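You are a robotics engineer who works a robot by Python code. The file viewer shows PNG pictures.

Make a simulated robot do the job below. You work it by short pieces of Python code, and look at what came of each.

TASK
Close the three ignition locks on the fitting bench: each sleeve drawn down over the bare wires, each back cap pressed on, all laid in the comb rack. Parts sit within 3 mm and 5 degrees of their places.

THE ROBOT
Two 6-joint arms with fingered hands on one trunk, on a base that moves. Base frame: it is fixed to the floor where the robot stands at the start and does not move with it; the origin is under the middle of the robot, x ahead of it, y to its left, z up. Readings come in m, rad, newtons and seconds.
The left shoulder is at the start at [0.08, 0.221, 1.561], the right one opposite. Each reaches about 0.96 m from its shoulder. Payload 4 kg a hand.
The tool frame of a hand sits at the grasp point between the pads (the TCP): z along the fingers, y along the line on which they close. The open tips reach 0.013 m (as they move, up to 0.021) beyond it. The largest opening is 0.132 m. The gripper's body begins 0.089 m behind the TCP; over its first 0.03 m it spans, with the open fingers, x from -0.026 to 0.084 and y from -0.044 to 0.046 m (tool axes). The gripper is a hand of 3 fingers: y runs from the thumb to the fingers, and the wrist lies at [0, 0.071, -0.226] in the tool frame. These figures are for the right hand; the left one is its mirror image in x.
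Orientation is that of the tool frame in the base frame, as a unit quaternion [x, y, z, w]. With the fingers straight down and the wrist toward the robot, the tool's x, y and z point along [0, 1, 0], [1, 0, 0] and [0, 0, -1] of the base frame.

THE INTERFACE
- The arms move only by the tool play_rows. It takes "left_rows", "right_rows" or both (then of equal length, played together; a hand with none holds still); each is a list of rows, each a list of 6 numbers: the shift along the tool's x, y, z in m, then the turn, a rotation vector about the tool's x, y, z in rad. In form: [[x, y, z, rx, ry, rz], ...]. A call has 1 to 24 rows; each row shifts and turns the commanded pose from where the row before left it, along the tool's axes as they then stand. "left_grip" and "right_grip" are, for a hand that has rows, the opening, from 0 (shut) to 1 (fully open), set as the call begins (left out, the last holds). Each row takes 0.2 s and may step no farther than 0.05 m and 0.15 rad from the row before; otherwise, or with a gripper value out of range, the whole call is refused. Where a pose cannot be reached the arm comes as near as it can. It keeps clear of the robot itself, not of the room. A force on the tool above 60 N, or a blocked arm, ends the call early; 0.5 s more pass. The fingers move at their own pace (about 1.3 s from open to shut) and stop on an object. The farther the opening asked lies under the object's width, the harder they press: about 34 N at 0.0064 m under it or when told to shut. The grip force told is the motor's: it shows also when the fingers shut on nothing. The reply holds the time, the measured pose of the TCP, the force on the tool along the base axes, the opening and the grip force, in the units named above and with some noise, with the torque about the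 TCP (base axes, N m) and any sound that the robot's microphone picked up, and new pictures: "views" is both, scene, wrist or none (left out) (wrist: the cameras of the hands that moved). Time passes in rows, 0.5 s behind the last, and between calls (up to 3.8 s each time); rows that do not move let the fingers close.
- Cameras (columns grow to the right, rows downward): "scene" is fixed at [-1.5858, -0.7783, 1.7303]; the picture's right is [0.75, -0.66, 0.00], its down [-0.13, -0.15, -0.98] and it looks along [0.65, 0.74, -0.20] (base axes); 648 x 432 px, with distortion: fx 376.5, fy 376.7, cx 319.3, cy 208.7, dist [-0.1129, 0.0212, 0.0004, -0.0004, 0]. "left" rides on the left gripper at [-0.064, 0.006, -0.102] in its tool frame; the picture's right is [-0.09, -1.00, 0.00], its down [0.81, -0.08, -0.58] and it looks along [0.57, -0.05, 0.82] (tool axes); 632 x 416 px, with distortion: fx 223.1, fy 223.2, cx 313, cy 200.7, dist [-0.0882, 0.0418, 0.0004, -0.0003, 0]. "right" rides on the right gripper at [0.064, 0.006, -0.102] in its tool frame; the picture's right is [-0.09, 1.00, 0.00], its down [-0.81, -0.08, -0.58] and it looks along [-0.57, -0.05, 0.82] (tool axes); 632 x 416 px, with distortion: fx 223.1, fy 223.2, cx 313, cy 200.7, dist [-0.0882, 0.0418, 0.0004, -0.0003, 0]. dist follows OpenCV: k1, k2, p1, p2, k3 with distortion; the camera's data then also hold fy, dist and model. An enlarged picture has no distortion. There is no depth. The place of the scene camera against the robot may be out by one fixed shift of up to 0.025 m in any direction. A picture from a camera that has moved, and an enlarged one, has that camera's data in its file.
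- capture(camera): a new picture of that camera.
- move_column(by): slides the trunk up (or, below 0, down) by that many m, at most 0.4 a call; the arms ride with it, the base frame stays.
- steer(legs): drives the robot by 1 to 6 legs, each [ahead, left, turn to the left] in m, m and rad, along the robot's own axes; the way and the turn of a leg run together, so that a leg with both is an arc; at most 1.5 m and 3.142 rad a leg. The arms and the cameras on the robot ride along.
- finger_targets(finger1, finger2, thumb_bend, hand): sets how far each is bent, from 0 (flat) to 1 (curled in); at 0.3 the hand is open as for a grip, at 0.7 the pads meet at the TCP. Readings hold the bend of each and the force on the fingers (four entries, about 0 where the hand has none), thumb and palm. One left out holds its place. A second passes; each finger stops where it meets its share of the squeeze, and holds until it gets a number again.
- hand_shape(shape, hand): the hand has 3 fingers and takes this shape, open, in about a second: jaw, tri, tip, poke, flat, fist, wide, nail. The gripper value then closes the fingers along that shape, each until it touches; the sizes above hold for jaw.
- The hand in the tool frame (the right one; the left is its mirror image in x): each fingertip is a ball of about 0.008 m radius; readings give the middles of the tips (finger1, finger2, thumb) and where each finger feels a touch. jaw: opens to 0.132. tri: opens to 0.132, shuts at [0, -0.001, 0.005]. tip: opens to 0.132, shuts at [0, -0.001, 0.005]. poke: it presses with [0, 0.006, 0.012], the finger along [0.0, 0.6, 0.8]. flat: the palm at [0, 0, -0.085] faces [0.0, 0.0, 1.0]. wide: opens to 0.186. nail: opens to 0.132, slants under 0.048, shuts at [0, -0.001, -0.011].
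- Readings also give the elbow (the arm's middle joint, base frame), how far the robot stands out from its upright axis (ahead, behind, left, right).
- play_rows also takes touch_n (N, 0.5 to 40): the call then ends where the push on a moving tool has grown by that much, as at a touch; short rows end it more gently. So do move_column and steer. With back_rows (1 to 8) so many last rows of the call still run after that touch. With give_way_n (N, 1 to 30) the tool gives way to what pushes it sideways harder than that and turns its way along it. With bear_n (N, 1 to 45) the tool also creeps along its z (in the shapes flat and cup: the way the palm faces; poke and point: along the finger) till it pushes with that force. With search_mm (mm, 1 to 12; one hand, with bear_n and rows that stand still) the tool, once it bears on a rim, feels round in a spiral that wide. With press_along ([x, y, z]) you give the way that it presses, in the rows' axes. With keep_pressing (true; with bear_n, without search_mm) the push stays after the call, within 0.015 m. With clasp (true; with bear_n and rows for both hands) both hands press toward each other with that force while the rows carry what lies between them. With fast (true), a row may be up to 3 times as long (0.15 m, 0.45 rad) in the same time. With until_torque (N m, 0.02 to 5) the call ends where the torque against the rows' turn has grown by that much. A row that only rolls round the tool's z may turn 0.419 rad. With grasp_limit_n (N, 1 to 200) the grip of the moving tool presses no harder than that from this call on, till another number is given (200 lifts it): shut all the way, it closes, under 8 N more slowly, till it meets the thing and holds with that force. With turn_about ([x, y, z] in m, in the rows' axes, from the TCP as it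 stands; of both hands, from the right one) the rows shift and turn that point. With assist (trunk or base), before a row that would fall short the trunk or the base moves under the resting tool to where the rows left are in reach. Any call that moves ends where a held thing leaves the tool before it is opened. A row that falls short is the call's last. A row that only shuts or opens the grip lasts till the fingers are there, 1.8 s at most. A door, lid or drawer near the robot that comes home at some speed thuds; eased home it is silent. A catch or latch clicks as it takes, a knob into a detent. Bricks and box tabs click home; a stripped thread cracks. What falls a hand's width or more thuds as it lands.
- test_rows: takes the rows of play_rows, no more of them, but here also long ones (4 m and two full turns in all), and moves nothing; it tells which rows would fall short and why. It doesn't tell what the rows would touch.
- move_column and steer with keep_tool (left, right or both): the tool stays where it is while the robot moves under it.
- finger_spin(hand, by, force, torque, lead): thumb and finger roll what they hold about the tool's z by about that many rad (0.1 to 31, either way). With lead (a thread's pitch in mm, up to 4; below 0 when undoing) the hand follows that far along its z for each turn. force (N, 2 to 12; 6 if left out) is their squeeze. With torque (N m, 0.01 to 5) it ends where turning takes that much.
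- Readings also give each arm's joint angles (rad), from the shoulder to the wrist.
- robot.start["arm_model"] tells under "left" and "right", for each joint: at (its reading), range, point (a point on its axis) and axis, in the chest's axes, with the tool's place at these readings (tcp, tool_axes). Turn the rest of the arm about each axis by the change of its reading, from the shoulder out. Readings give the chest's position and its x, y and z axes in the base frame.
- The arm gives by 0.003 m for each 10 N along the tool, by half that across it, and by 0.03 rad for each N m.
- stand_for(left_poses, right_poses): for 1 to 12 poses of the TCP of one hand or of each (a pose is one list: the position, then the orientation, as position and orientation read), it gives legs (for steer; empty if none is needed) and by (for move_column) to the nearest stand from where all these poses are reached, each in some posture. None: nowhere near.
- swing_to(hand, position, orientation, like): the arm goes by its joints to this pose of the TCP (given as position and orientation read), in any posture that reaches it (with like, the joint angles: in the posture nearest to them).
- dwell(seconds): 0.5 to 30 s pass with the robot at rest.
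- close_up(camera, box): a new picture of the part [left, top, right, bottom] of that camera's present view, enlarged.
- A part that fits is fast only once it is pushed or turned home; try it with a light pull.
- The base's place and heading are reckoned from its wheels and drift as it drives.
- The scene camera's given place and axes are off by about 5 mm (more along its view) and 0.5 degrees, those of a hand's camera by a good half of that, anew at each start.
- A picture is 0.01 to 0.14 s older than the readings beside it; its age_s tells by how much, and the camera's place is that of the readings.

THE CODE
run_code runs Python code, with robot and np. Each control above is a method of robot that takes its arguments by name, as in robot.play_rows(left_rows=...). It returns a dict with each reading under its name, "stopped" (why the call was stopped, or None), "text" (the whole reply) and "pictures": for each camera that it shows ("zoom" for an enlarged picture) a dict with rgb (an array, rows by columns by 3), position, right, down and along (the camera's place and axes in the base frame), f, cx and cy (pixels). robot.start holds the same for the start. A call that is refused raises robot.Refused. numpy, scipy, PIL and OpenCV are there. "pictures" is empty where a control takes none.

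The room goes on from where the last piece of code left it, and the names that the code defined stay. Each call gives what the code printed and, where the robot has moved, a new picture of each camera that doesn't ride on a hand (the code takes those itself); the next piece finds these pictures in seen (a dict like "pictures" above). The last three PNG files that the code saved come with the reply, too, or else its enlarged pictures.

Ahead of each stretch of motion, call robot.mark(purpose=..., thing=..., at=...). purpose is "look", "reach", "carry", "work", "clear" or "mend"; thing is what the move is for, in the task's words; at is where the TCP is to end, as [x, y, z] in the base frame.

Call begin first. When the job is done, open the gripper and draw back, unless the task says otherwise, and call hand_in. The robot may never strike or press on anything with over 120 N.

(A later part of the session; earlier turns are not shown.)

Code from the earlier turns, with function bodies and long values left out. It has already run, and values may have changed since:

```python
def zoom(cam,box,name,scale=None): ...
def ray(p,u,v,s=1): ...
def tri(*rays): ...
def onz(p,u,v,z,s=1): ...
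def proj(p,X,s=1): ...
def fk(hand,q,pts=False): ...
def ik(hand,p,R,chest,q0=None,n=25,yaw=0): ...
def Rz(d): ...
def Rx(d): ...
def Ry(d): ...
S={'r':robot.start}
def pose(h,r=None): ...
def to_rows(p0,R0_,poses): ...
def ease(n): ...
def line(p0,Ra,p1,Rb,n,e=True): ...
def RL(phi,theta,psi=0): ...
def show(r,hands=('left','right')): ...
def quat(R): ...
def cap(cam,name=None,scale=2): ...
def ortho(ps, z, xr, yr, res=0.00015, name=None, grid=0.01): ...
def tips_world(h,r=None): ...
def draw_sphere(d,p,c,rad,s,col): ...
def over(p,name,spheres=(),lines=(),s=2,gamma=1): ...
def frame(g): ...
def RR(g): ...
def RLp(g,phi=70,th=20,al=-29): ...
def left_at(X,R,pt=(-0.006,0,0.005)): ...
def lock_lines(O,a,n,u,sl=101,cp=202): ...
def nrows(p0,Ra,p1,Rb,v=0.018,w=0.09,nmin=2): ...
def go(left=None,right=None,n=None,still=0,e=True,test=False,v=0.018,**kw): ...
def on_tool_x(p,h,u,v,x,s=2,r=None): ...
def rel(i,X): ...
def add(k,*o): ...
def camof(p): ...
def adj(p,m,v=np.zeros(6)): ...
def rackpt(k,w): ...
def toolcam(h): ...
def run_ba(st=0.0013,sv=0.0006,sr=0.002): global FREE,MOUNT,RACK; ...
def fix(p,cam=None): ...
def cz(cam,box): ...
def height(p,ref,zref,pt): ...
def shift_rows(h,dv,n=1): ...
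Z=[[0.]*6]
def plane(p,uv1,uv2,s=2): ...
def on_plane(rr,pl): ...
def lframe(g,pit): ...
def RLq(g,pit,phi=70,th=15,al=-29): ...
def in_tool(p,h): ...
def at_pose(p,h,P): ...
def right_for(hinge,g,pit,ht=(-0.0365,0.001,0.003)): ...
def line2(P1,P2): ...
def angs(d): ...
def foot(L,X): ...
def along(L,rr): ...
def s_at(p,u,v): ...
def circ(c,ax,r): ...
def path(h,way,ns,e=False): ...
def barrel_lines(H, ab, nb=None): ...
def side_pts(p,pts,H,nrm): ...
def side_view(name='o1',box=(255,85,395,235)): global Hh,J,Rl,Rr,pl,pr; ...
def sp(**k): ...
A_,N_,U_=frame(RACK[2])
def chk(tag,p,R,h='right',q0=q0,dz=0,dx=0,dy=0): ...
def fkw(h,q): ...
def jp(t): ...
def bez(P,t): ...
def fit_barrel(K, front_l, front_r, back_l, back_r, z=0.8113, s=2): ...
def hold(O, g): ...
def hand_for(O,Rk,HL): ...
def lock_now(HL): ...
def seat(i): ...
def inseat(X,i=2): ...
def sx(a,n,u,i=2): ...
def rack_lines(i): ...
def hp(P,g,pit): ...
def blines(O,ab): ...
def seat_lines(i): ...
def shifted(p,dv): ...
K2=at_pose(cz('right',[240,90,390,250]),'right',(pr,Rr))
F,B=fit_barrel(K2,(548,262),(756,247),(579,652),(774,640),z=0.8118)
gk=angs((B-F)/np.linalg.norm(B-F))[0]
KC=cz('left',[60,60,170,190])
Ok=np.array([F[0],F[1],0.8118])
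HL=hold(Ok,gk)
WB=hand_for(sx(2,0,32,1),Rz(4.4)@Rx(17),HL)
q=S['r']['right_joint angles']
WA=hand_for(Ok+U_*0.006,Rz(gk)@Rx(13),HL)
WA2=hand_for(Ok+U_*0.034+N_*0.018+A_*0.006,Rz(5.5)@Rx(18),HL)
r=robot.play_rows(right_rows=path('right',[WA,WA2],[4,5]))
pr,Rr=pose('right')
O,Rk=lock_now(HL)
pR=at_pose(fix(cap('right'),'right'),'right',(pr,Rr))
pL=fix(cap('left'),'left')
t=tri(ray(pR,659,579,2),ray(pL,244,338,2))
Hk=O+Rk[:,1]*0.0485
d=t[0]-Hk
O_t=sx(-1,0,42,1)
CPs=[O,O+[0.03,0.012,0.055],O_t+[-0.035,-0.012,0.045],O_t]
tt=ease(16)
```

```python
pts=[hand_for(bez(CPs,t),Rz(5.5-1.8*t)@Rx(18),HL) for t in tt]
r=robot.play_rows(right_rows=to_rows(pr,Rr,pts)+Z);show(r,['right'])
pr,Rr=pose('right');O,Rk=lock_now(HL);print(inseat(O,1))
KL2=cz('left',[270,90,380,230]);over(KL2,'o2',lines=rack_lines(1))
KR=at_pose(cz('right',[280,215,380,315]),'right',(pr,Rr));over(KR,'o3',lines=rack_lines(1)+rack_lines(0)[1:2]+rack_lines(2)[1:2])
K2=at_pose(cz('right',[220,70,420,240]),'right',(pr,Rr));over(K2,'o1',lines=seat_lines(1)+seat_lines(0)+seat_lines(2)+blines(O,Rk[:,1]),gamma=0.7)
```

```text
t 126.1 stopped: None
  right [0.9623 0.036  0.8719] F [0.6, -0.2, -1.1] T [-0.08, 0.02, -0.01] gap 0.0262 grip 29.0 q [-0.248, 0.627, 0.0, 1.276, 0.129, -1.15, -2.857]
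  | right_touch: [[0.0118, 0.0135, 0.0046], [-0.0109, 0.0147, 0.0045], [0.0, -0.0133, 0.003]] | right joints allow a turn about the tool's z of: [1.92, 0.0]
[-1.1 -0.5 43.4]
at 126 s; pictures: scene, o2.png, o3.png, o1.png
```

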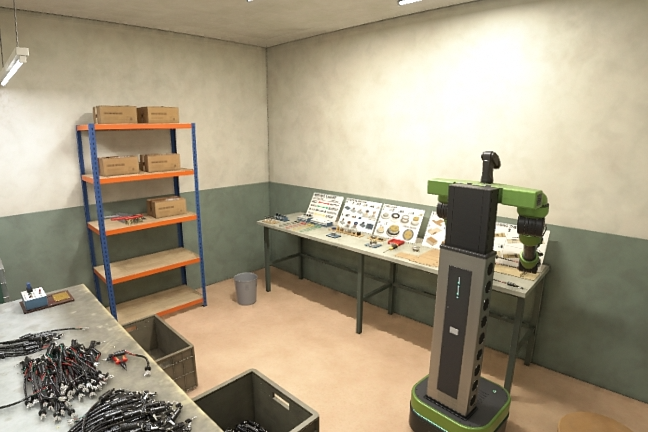

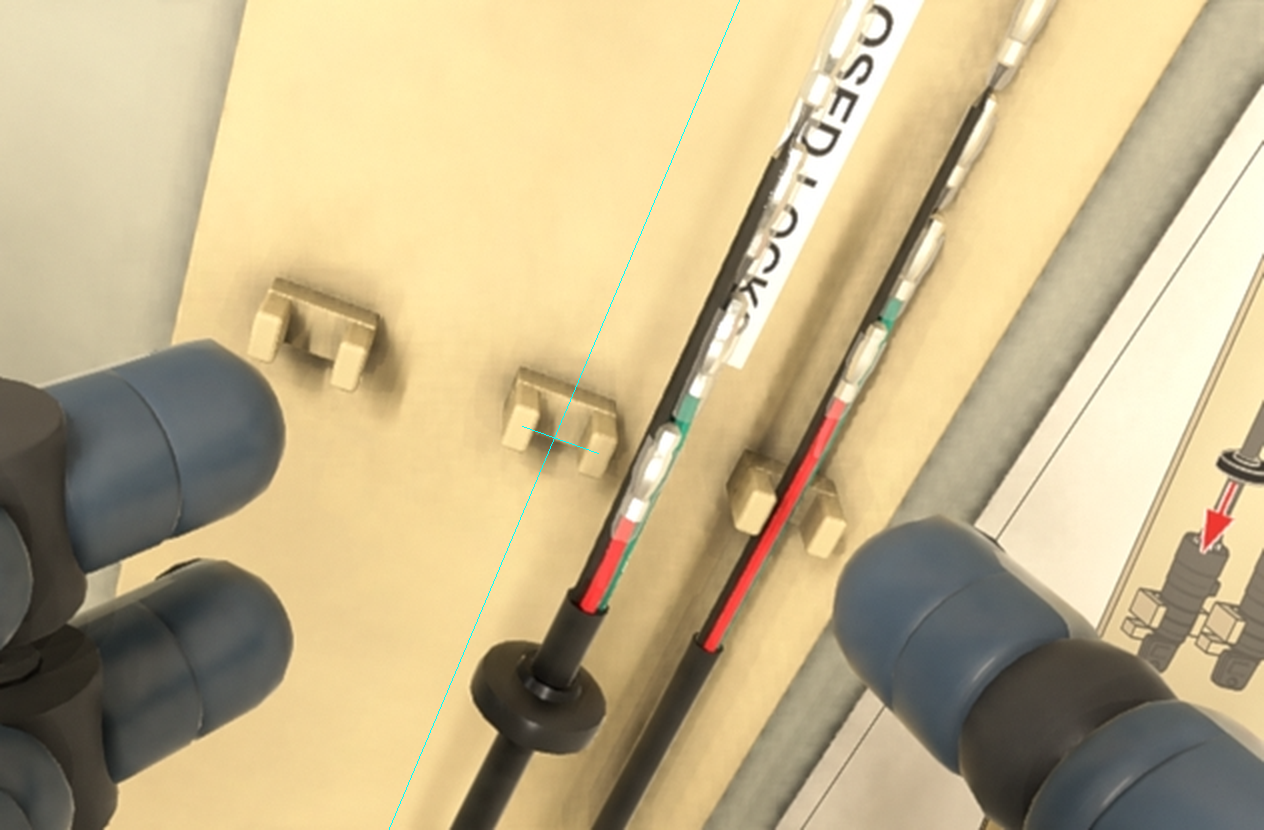

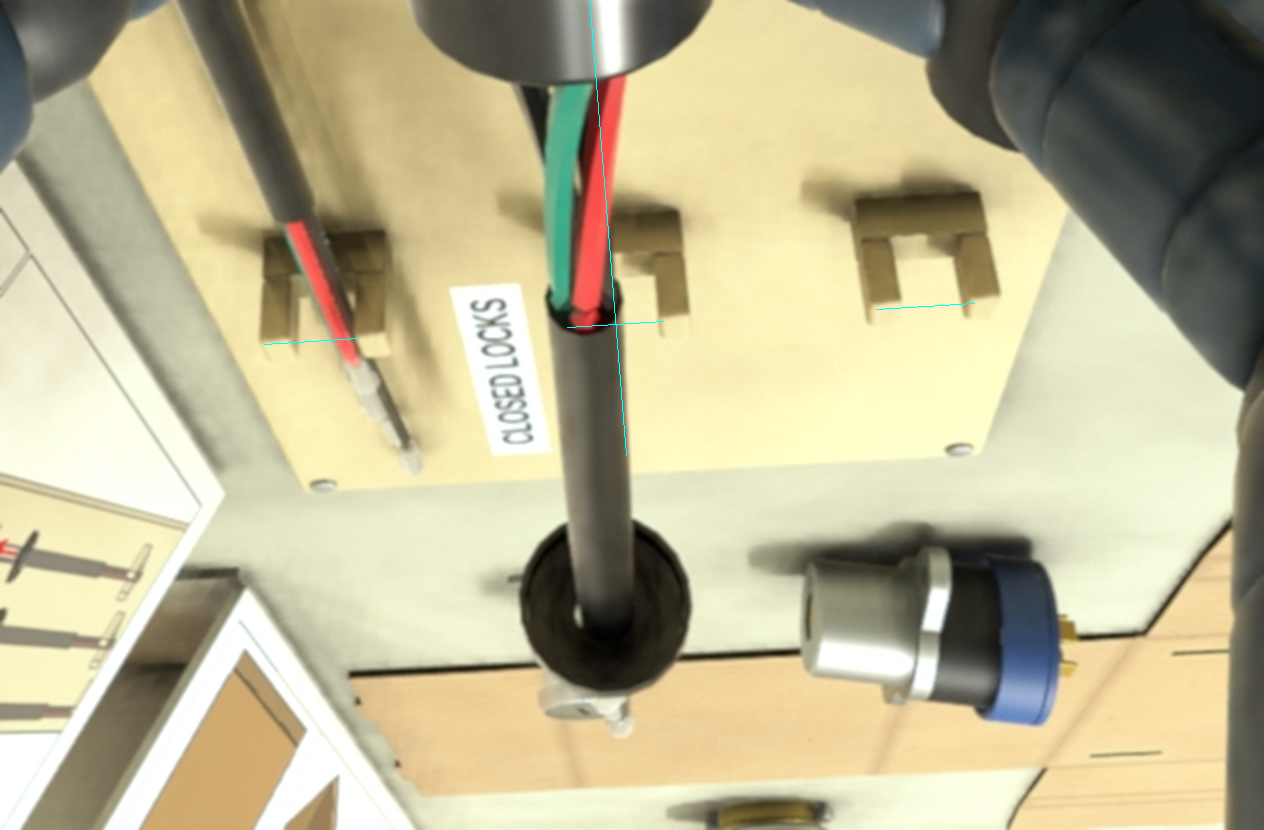

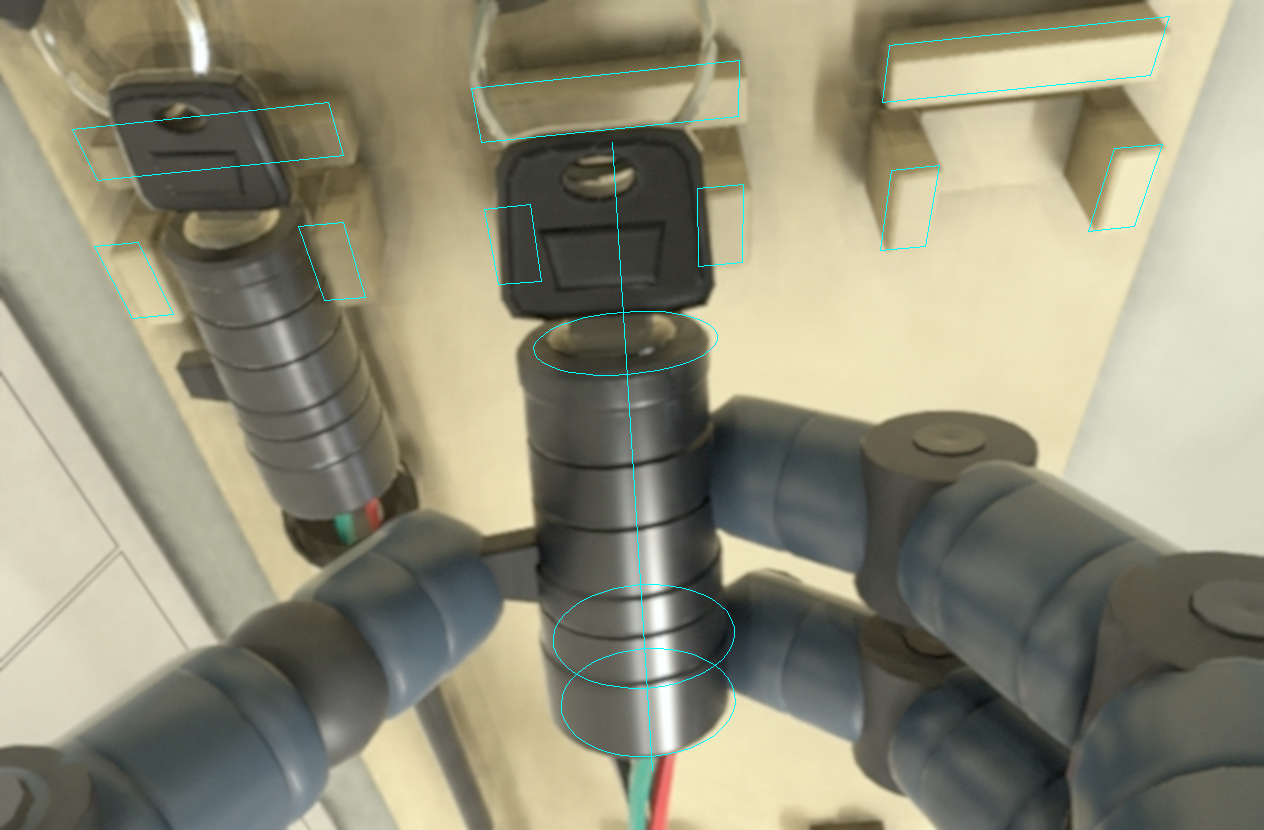

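```python
t=tri(ray(KL2,541,695,2),ray(KR,605-12,607,2));print('cap',inseat(t[0],1),t[1])
t=tri(ray(KL2,589,598,2),ray(KR,606-12,622,2));print('sleeve end',inseat(t[0],1),t[1])
print('hinge',inseat(O+Rk[:,1]*0.0485,1),angs(Rk[:,1]))
print([inseat(onz(KL2,*p,0.8248,2),1) for p in ((519,428),(597,454))])
```

```text
cap [198.    5.8  61.3] [0.0001, 0.0001]
sleeve end [218.4   6.6  58. ] [0.0002, 0.0002]
hinge [45.1  0.2 58.2] (3.54, 17.83)
[array([221.7,  -8.7,   8.3]), array([222. ,   8. ,   8.3])]
at 126 s; pictures: none, as the robot has not moved
```

```python
HL=(HL[0]+Rr.T@N_*0.0012,HL[1])
W2=hand_for(sx(6,-0.6,19,1),Rz(3.54+1.35)@Rx(12),HL)
r=go(right=W2,n=6,still=1)
pr,Rr=pose('right');O,Rk=lock_now(HL);print(inseat(O,1),angs(Rk[:,1]))
KL2=cz('left',[280,110,360,220]);over(KL2,'o2',lines=rack_lines(1))
KR=at_pose(cz('right',[280,215,380,315]),'right',(pr,Rr));over(KR,'o3',lines=rack_lines(1)+rack_lines(0)[1:2]+rack_lines(2)[1:2])
K2=at_pose(cz('right',[220,70,420,240]),'right',(pr,Rr));over(K2,'o1',lines=seat_lines(1)+seat_lines(0)+blines(O,Rk[:,1]),gamma=0.7)
```

```text
t 127.7 stopped: None
  left [0.92   0.2796 0.9595] F [0.3, 0.4, 0.6] T [0.02, -0.01, -0.01] gap 0.0525 grip 0.0 q [-0.007, 0.581, 0.0, 1.674, -0.227, -1.583, -2.864]
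  right [0.9595 0.044  0.8441] F [0.5, -0.1, -1.8] T [-0.04, 0.01, 0.01] gap 0.0262 grip 29.2 q [-0.295, 0.639, 0.0, 1.196, 0.037, -1.112, -2.871]
  | right_touch: [[0.0116, 0.013, 0.0043], [-0.0114, 0.0142, 0.0044], [-0.0001, -0.0138, 0.0026]] | right joints allow a turn about the tool's z of: [1.571, 0.0]
[ 5.9 -0.9 18.1] (4.9, 11.96)
at 128 s; pictures: scene, o2.png, o3.png, o1.png
```

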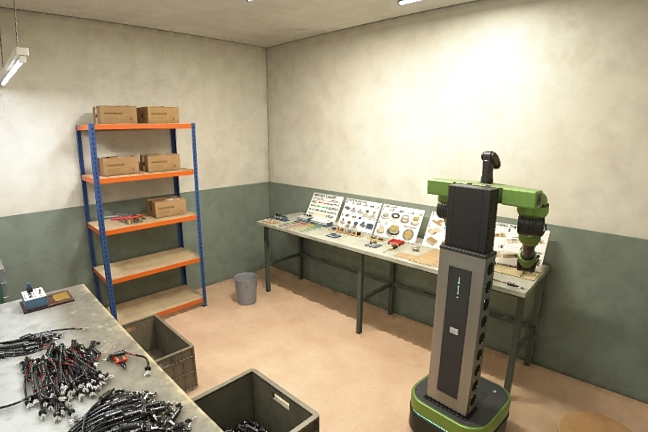

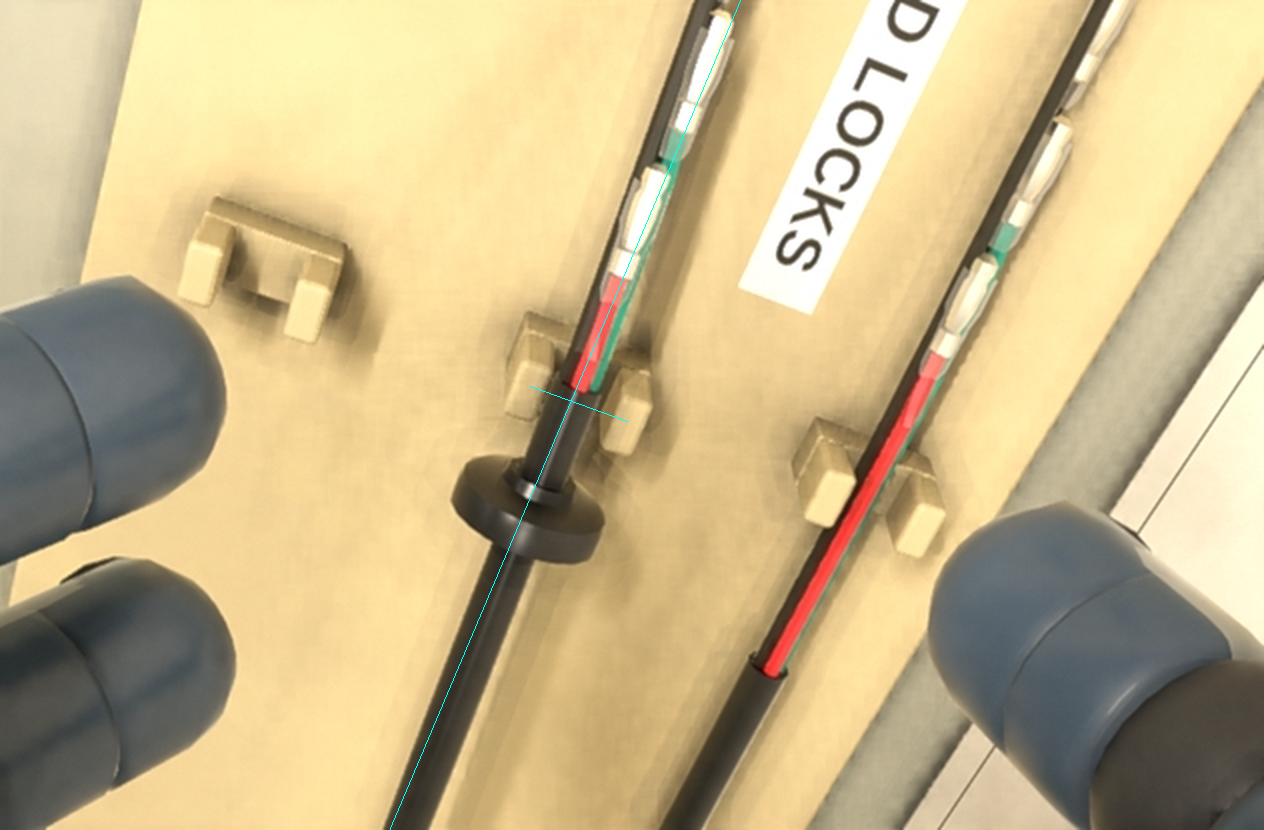

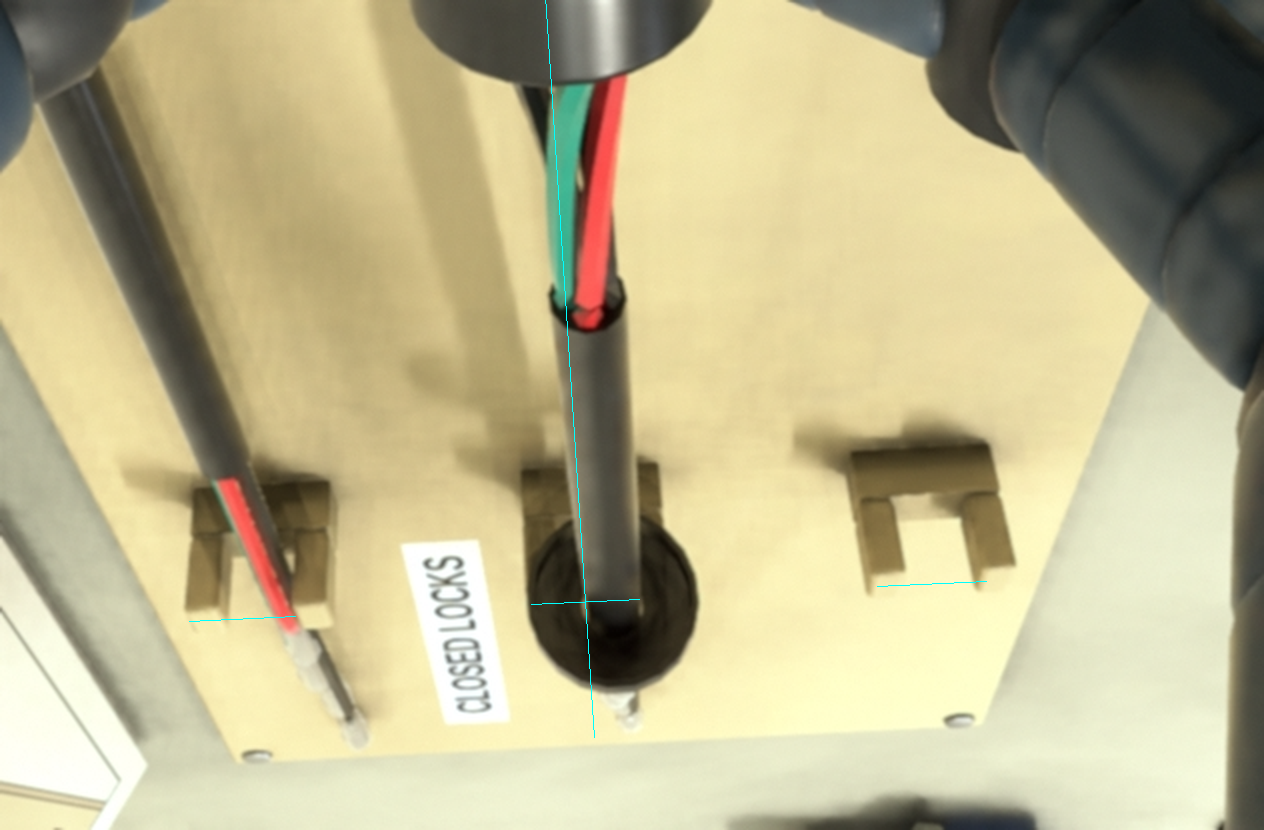

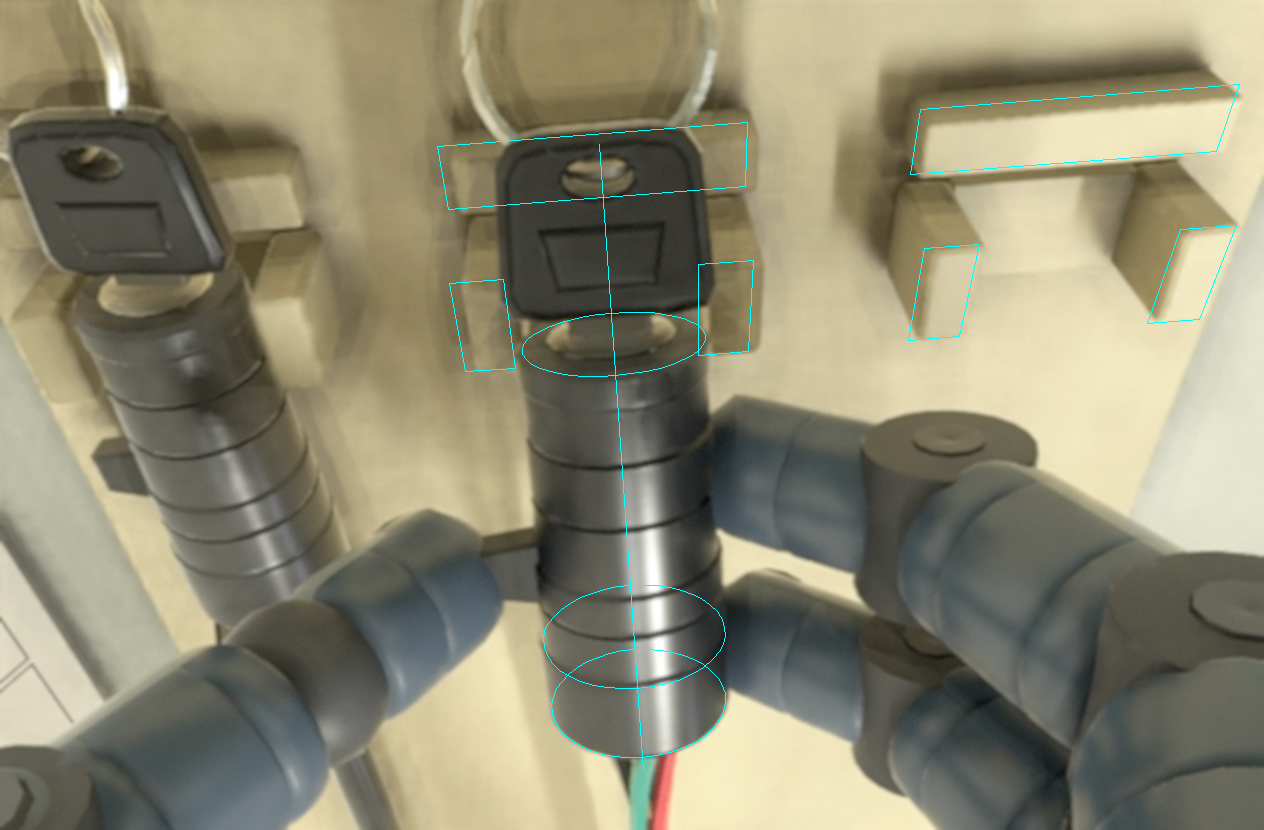

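```python
g_=4.9-0.45
W3=hand_for(sx(7.5,-0.5,17,1),Rz(g_)@Rx(11),HL)
W4=hand_for(sx(8.7,-0.5,13,1),Rz(g_)@Rx(3),HL)
W5=hand_for(sx(8.7,-0.5,-1,1),Rz(g_)@Rx(0),HL)
r=robot.play_rows(right_rows=path('right',[W3,W4,W5],[2,4,5]),touch_n=4);show(r,['right'])
pr,Rr=pose('right');O,Rk=lock_now(HL);print(inseat(O,1),angs(Rk[:,1]))
KL2=cz('left',[260,120,360,300]);over(KL2,'o2')
K2=at_pose(cz('right',[220,70,420,240]),'right',(pr,Rr));over(K2,'o1',lines=seat_lines(1)+blines(O,Rk[:,1]),gamma=0.7)
```

```text
t 130.6 stopped: stopped in row 11 (right hand): the force on the tool changed by as much as was asked; the commanded pose now lies on the row's line, as far along as the tool got
  right [0.9596 0.0493 0.8259] F [-0.5, 0.4, 2.3] T [-0.03, -0.03, -0.08] gap 0.0265 grip 30.0 q [-0.377, 0.667, 0.0, 1.103, -0.201, -1.087, -2.819]
  | right_touch: [[0.0118, 0.0131, 0.0029], [-0.0119, 0.014, 0.0048], [0.0, -0.0138, 0.0024]] | right joints allow a turn about the tool's z of: [1.222, 0.0] | stopped in row 11 (right hand): the force on the tool changed by as much as was asked; the commanded pose now lies on the row's line, as far along as the tool got
[ 9.8 -0.5  4.9] (4.59, 0.39)
at 131 s; pictures: scene, o2.png, o1.png
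```

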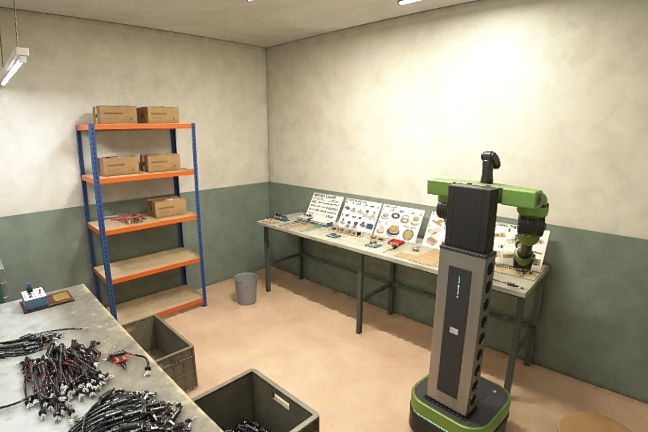

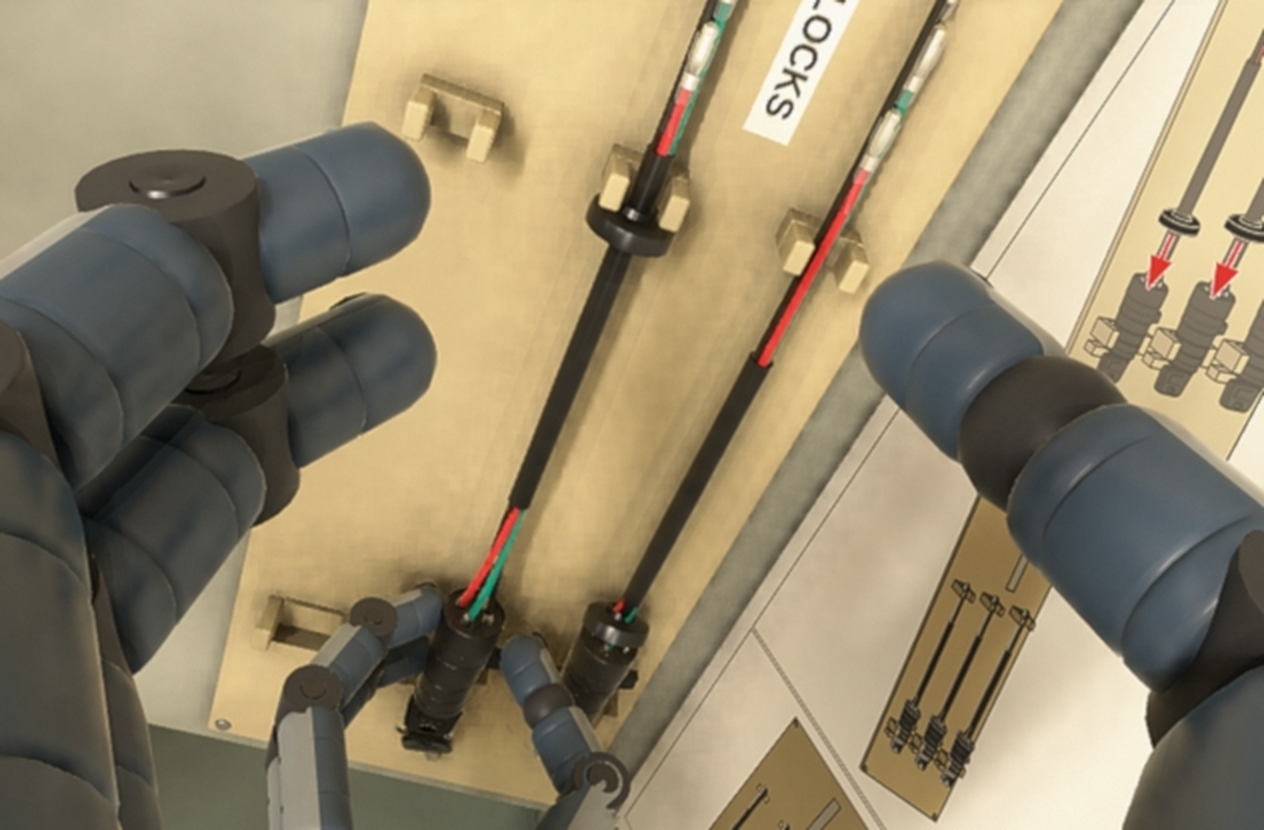

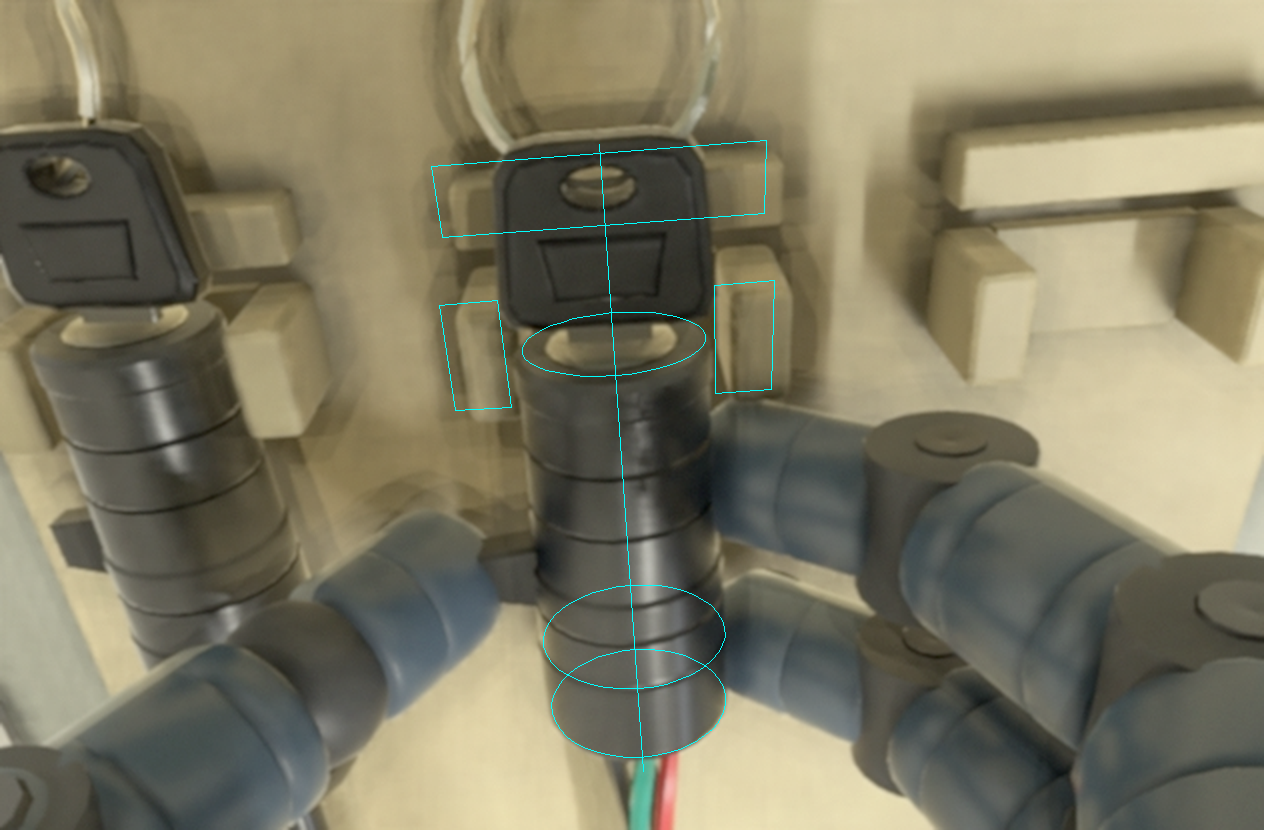

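```python
P0=pr.copy();Rt=Rz(4.4)@Rx(3)@Rz(-4.4)@Rr
r=robot.play_rows(right_rows=path('right',[(P0-N_*0.0019+U_*0.0008,Rr),(P0-N_*0.0019-U_*0.007,Rt)],[2,5]),touch_n=4);show(r,['right'])
pr,Rr=pose('right');O,Rk=lock_now(HL);print(inseat(O,1),angs(Rk[:,1]))
KL2=cz('left',[250,235,320,300]);over(KL2,'o2',gamma=0.6)
K2=at_pose(cz('right',[220,70,420,240]),'right',(pr,Rr));over(K2,'o1',lines=seat_lines(1)+blines(O,Rk[:,1]),gamma=0.7)
```

```text
t 132.9 stopped: stopped in row 7 (right hand): the force on the tool changed by as much as was asked; the commanded pose now lies on the row's line, as far along as the tool got
  right [0.9577 0.0485 0.8212] F [1.1, 0.4, 1.7] T [-0.05, -0.02, -0.03] gap 0.0259 grip 29.5 q [-0.36, 0.649, 0.0, 1.121, -0.145, -1.075, -2.829]
  | right_touch: [[0.0126, 0.0135, 0.0038], [-0.0124, 0.0139, 0.0045], [-0.0004, -0.0154, 0.0037]] | right joints allow a turn about the tool's z of: [1.396, 0.0] | stopped in row 7 (right hand): the force on the tool changed by as much as was asked; the commanded pose now lies on the row's line, as far along as the tool got
[ 9.4 -2.4 -1.1] (4.68, 3.23)
at 133 s; pictures: scene, o2.png, o1.png
```

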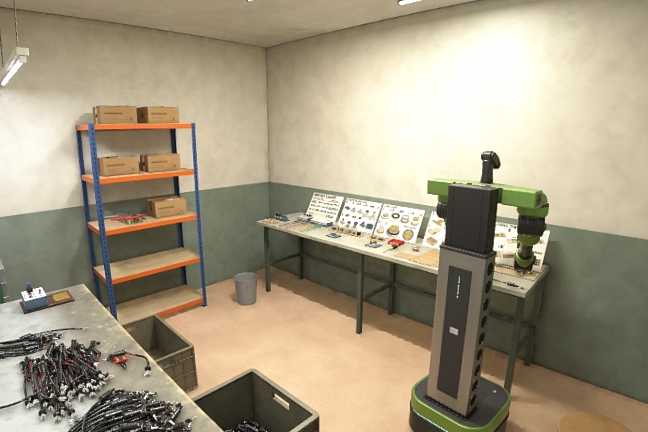

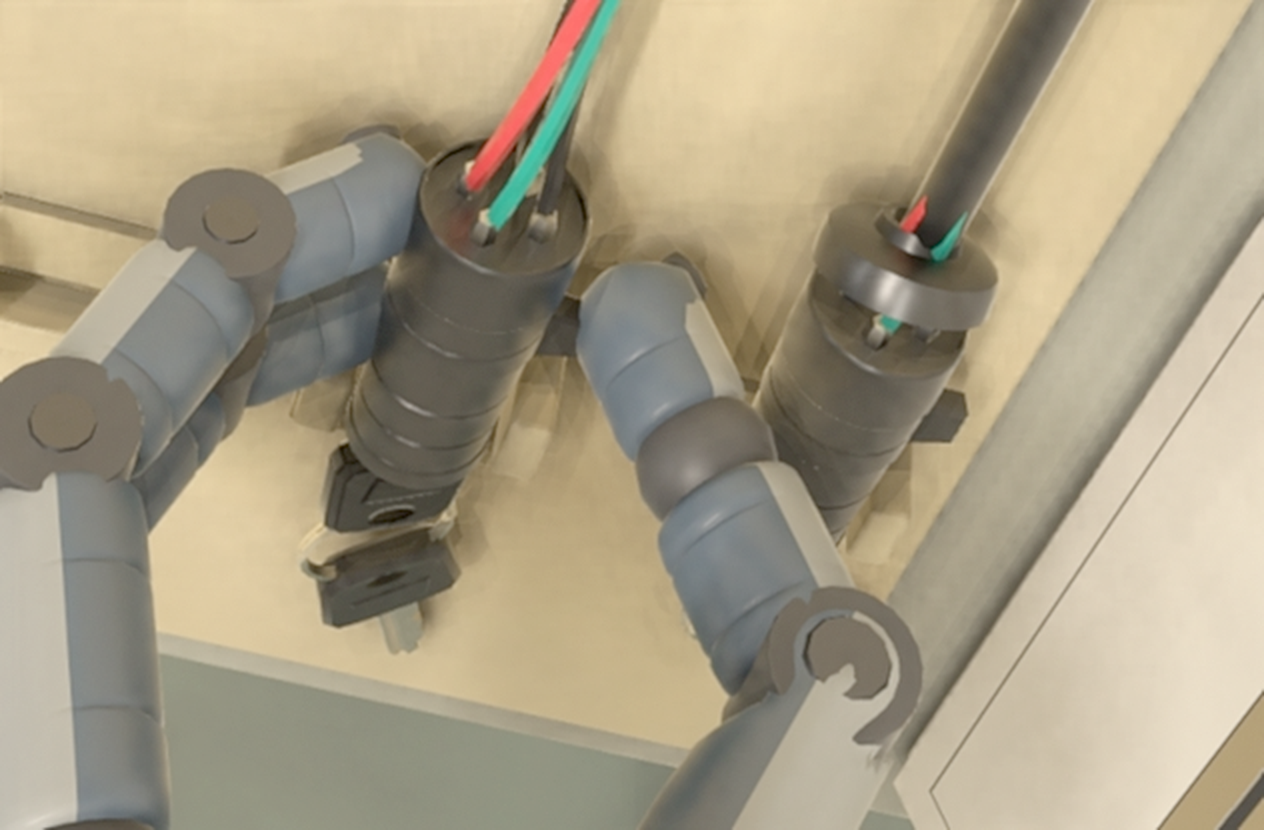

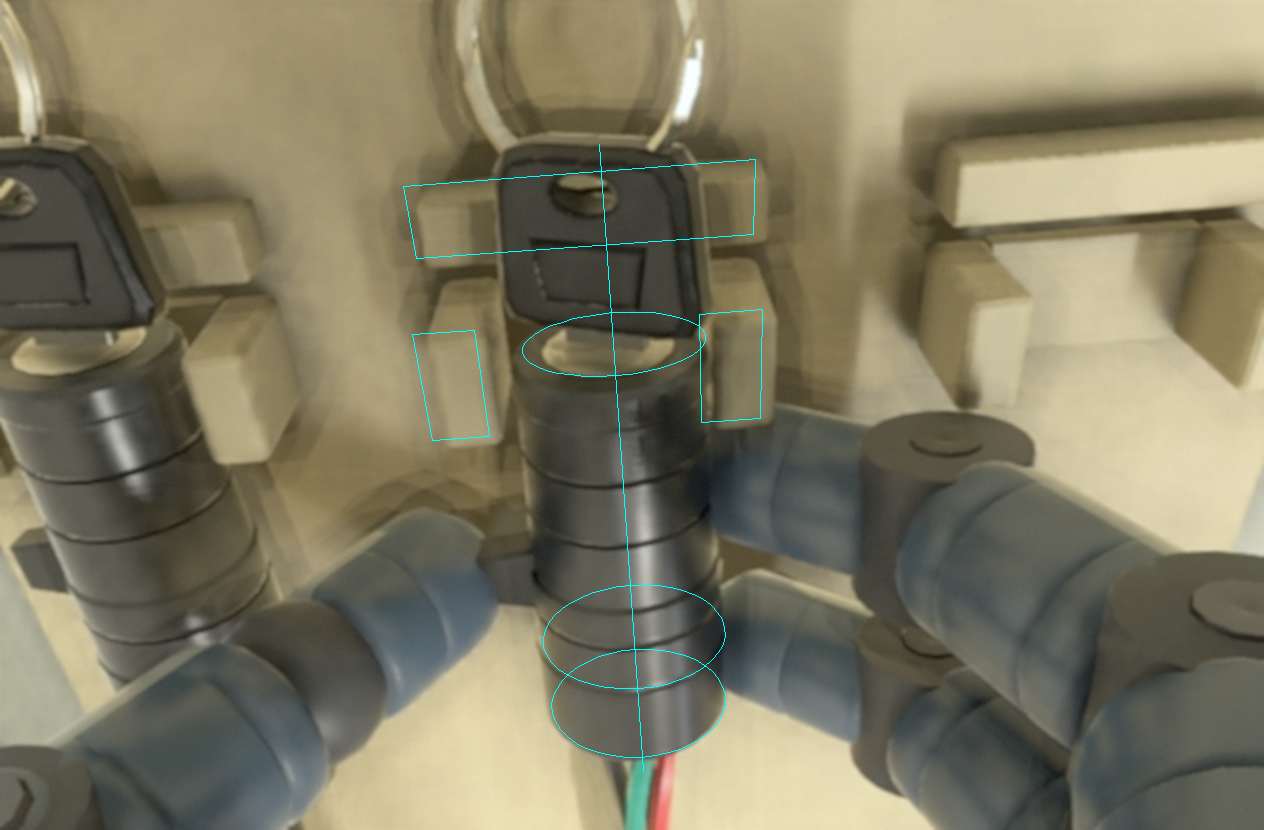

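```python
K2=at_pose(cz('right',[270,90,370,180]),'right',(pr,Rr));over(K2,'o1',gamma=0.6)
KL2=cz('left',[252,255,290,290]);over(KL2,'o2',gamma=0.6)
KL3=cz('left',[88,205,136,255]);over(KL3,'o3',gamma=0.6)
```

```text
at 133 s; pictures: o1.png, o2.png, o3.png
```

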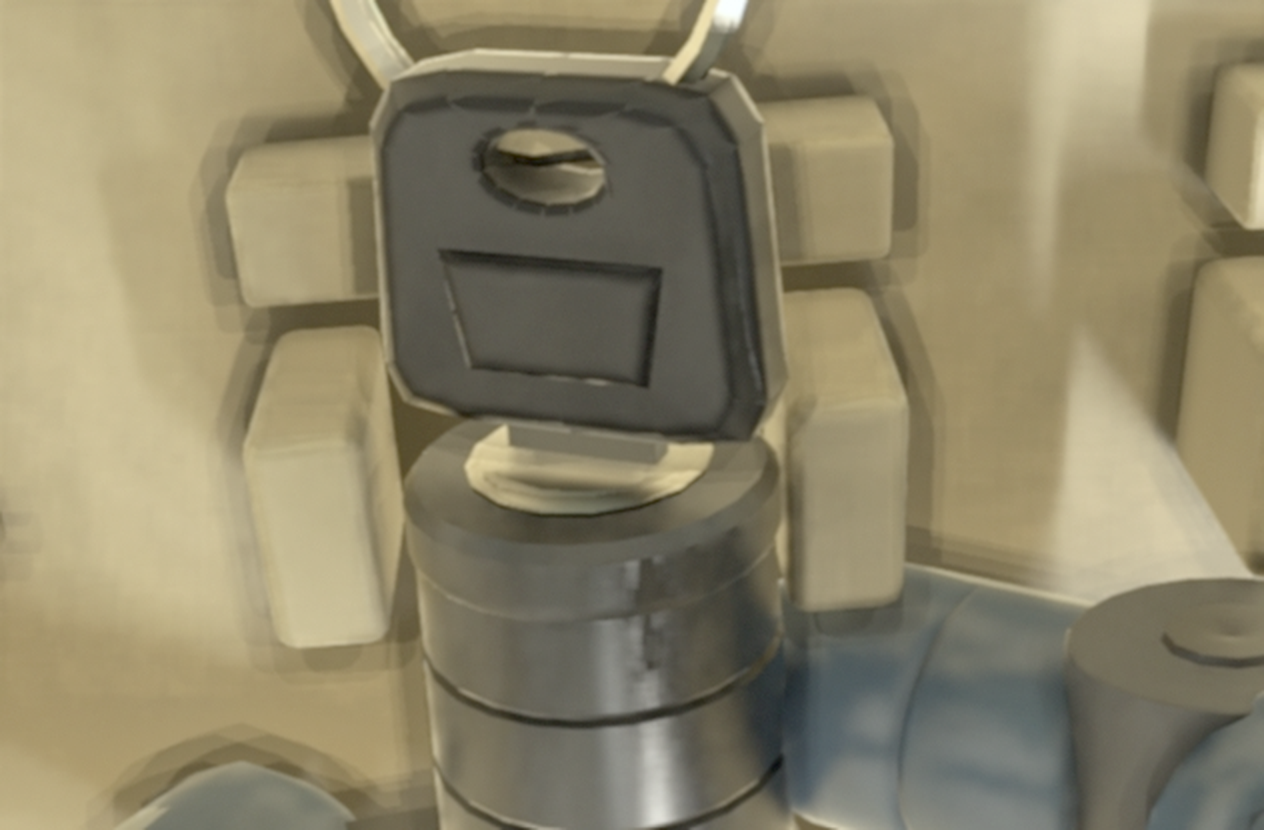

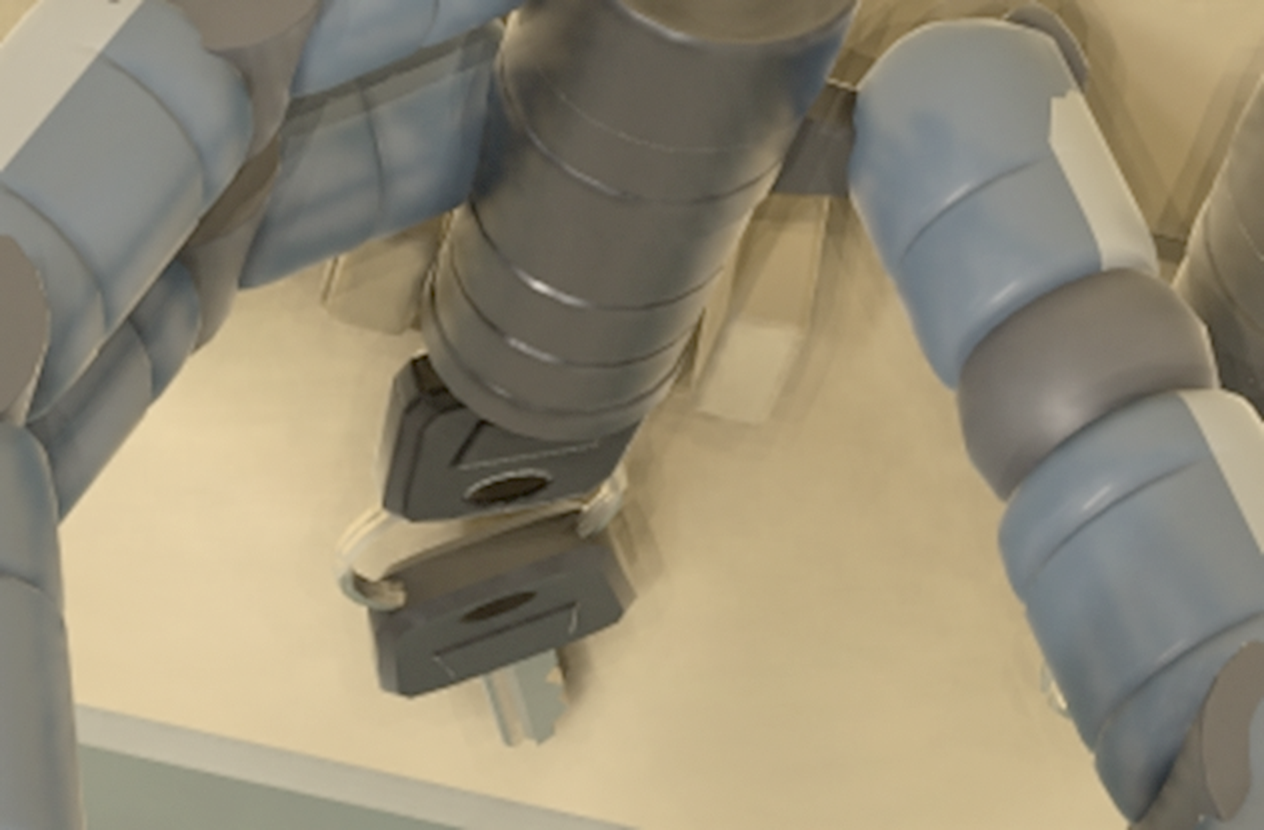

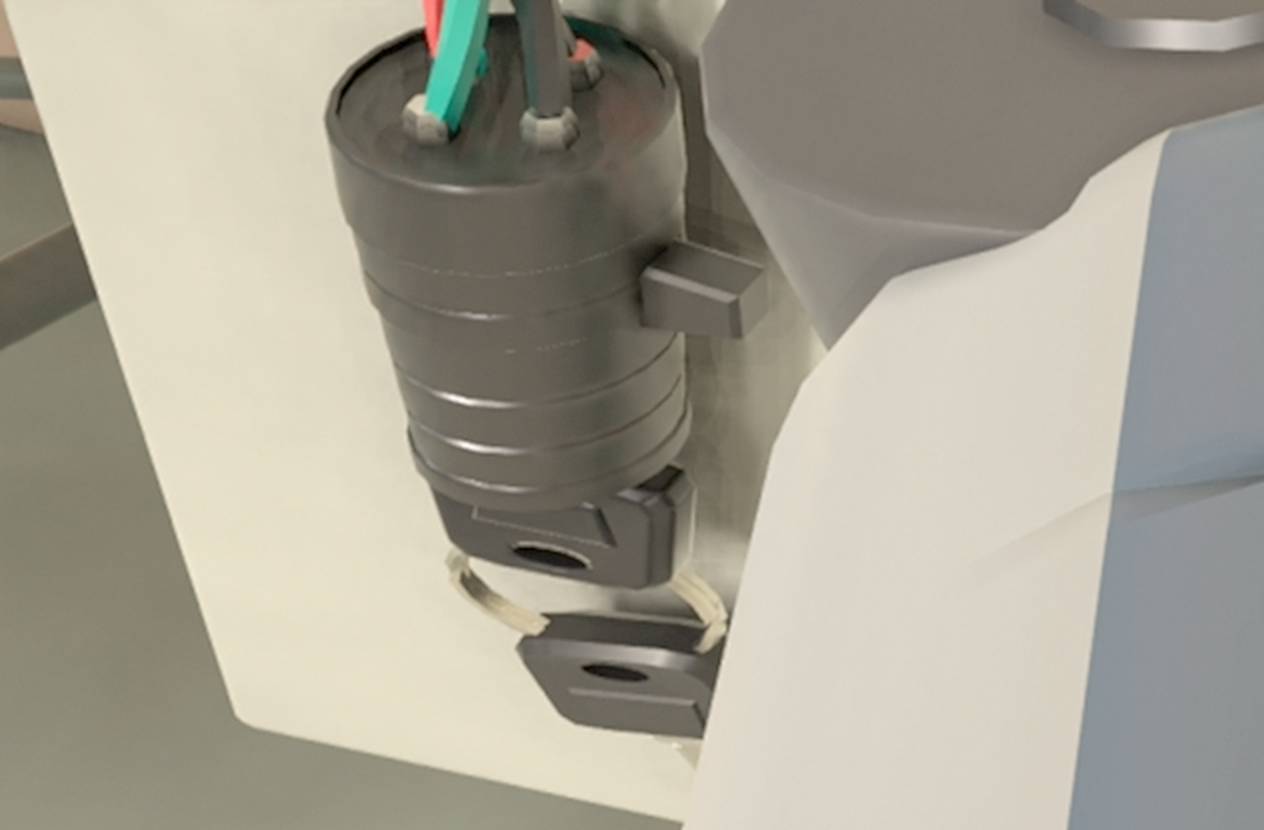

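```python
P0=pr.copy()
robot.mark(purpose="clear",thing="middle lock",at=[float(x) for x in P0+U_*0.03])
rows=path('right',[(P0-N_*0.0015+A_*0.0005,Rr)],[1])+Z*2
r=robot.play_rows(right_rows=rows,right_grip=0.26);show(r,['right'])
pr,Rr=pose('right')
K2=at_pose(cz('right',[230,70,410,240]),'right',(pr,Rr));over(K2,'o1',gamma=0.6)
KL2=cz('left',[245,235,315,300]);over(KL2,'o2',gamma=0.6)
print([inseat(t,1) for t in tips_world('right')])
```

```text
t 133.7 stopped: None
  right [0.9565 0.0496 0.8194] F [0.8, -1.0, -0.4] T [-0.01, -0.03, -0.06] gap 0.0322 grip 0.0 q [-0.361, 0.642, 0.0, 1.129, -0.145, -1.077, -2.827]
  | left_mean force: [-0.17, 0.22, 0.12] | right_mean force: [1.1, 0.26, 0.74] | right_touch: [-, -, [0.0003, -0.0161, 0.0029]] | right joints allow a turn about the tool's z of: [1.396, 0.0]
[array([ 23.8, -19.8,  -2.9]), array([ 48.4, -22.4,  -2.1]), array([37.4, 24.3, -1.2])]
at 134 s; pictures: scene, o1.png, o2.png
```

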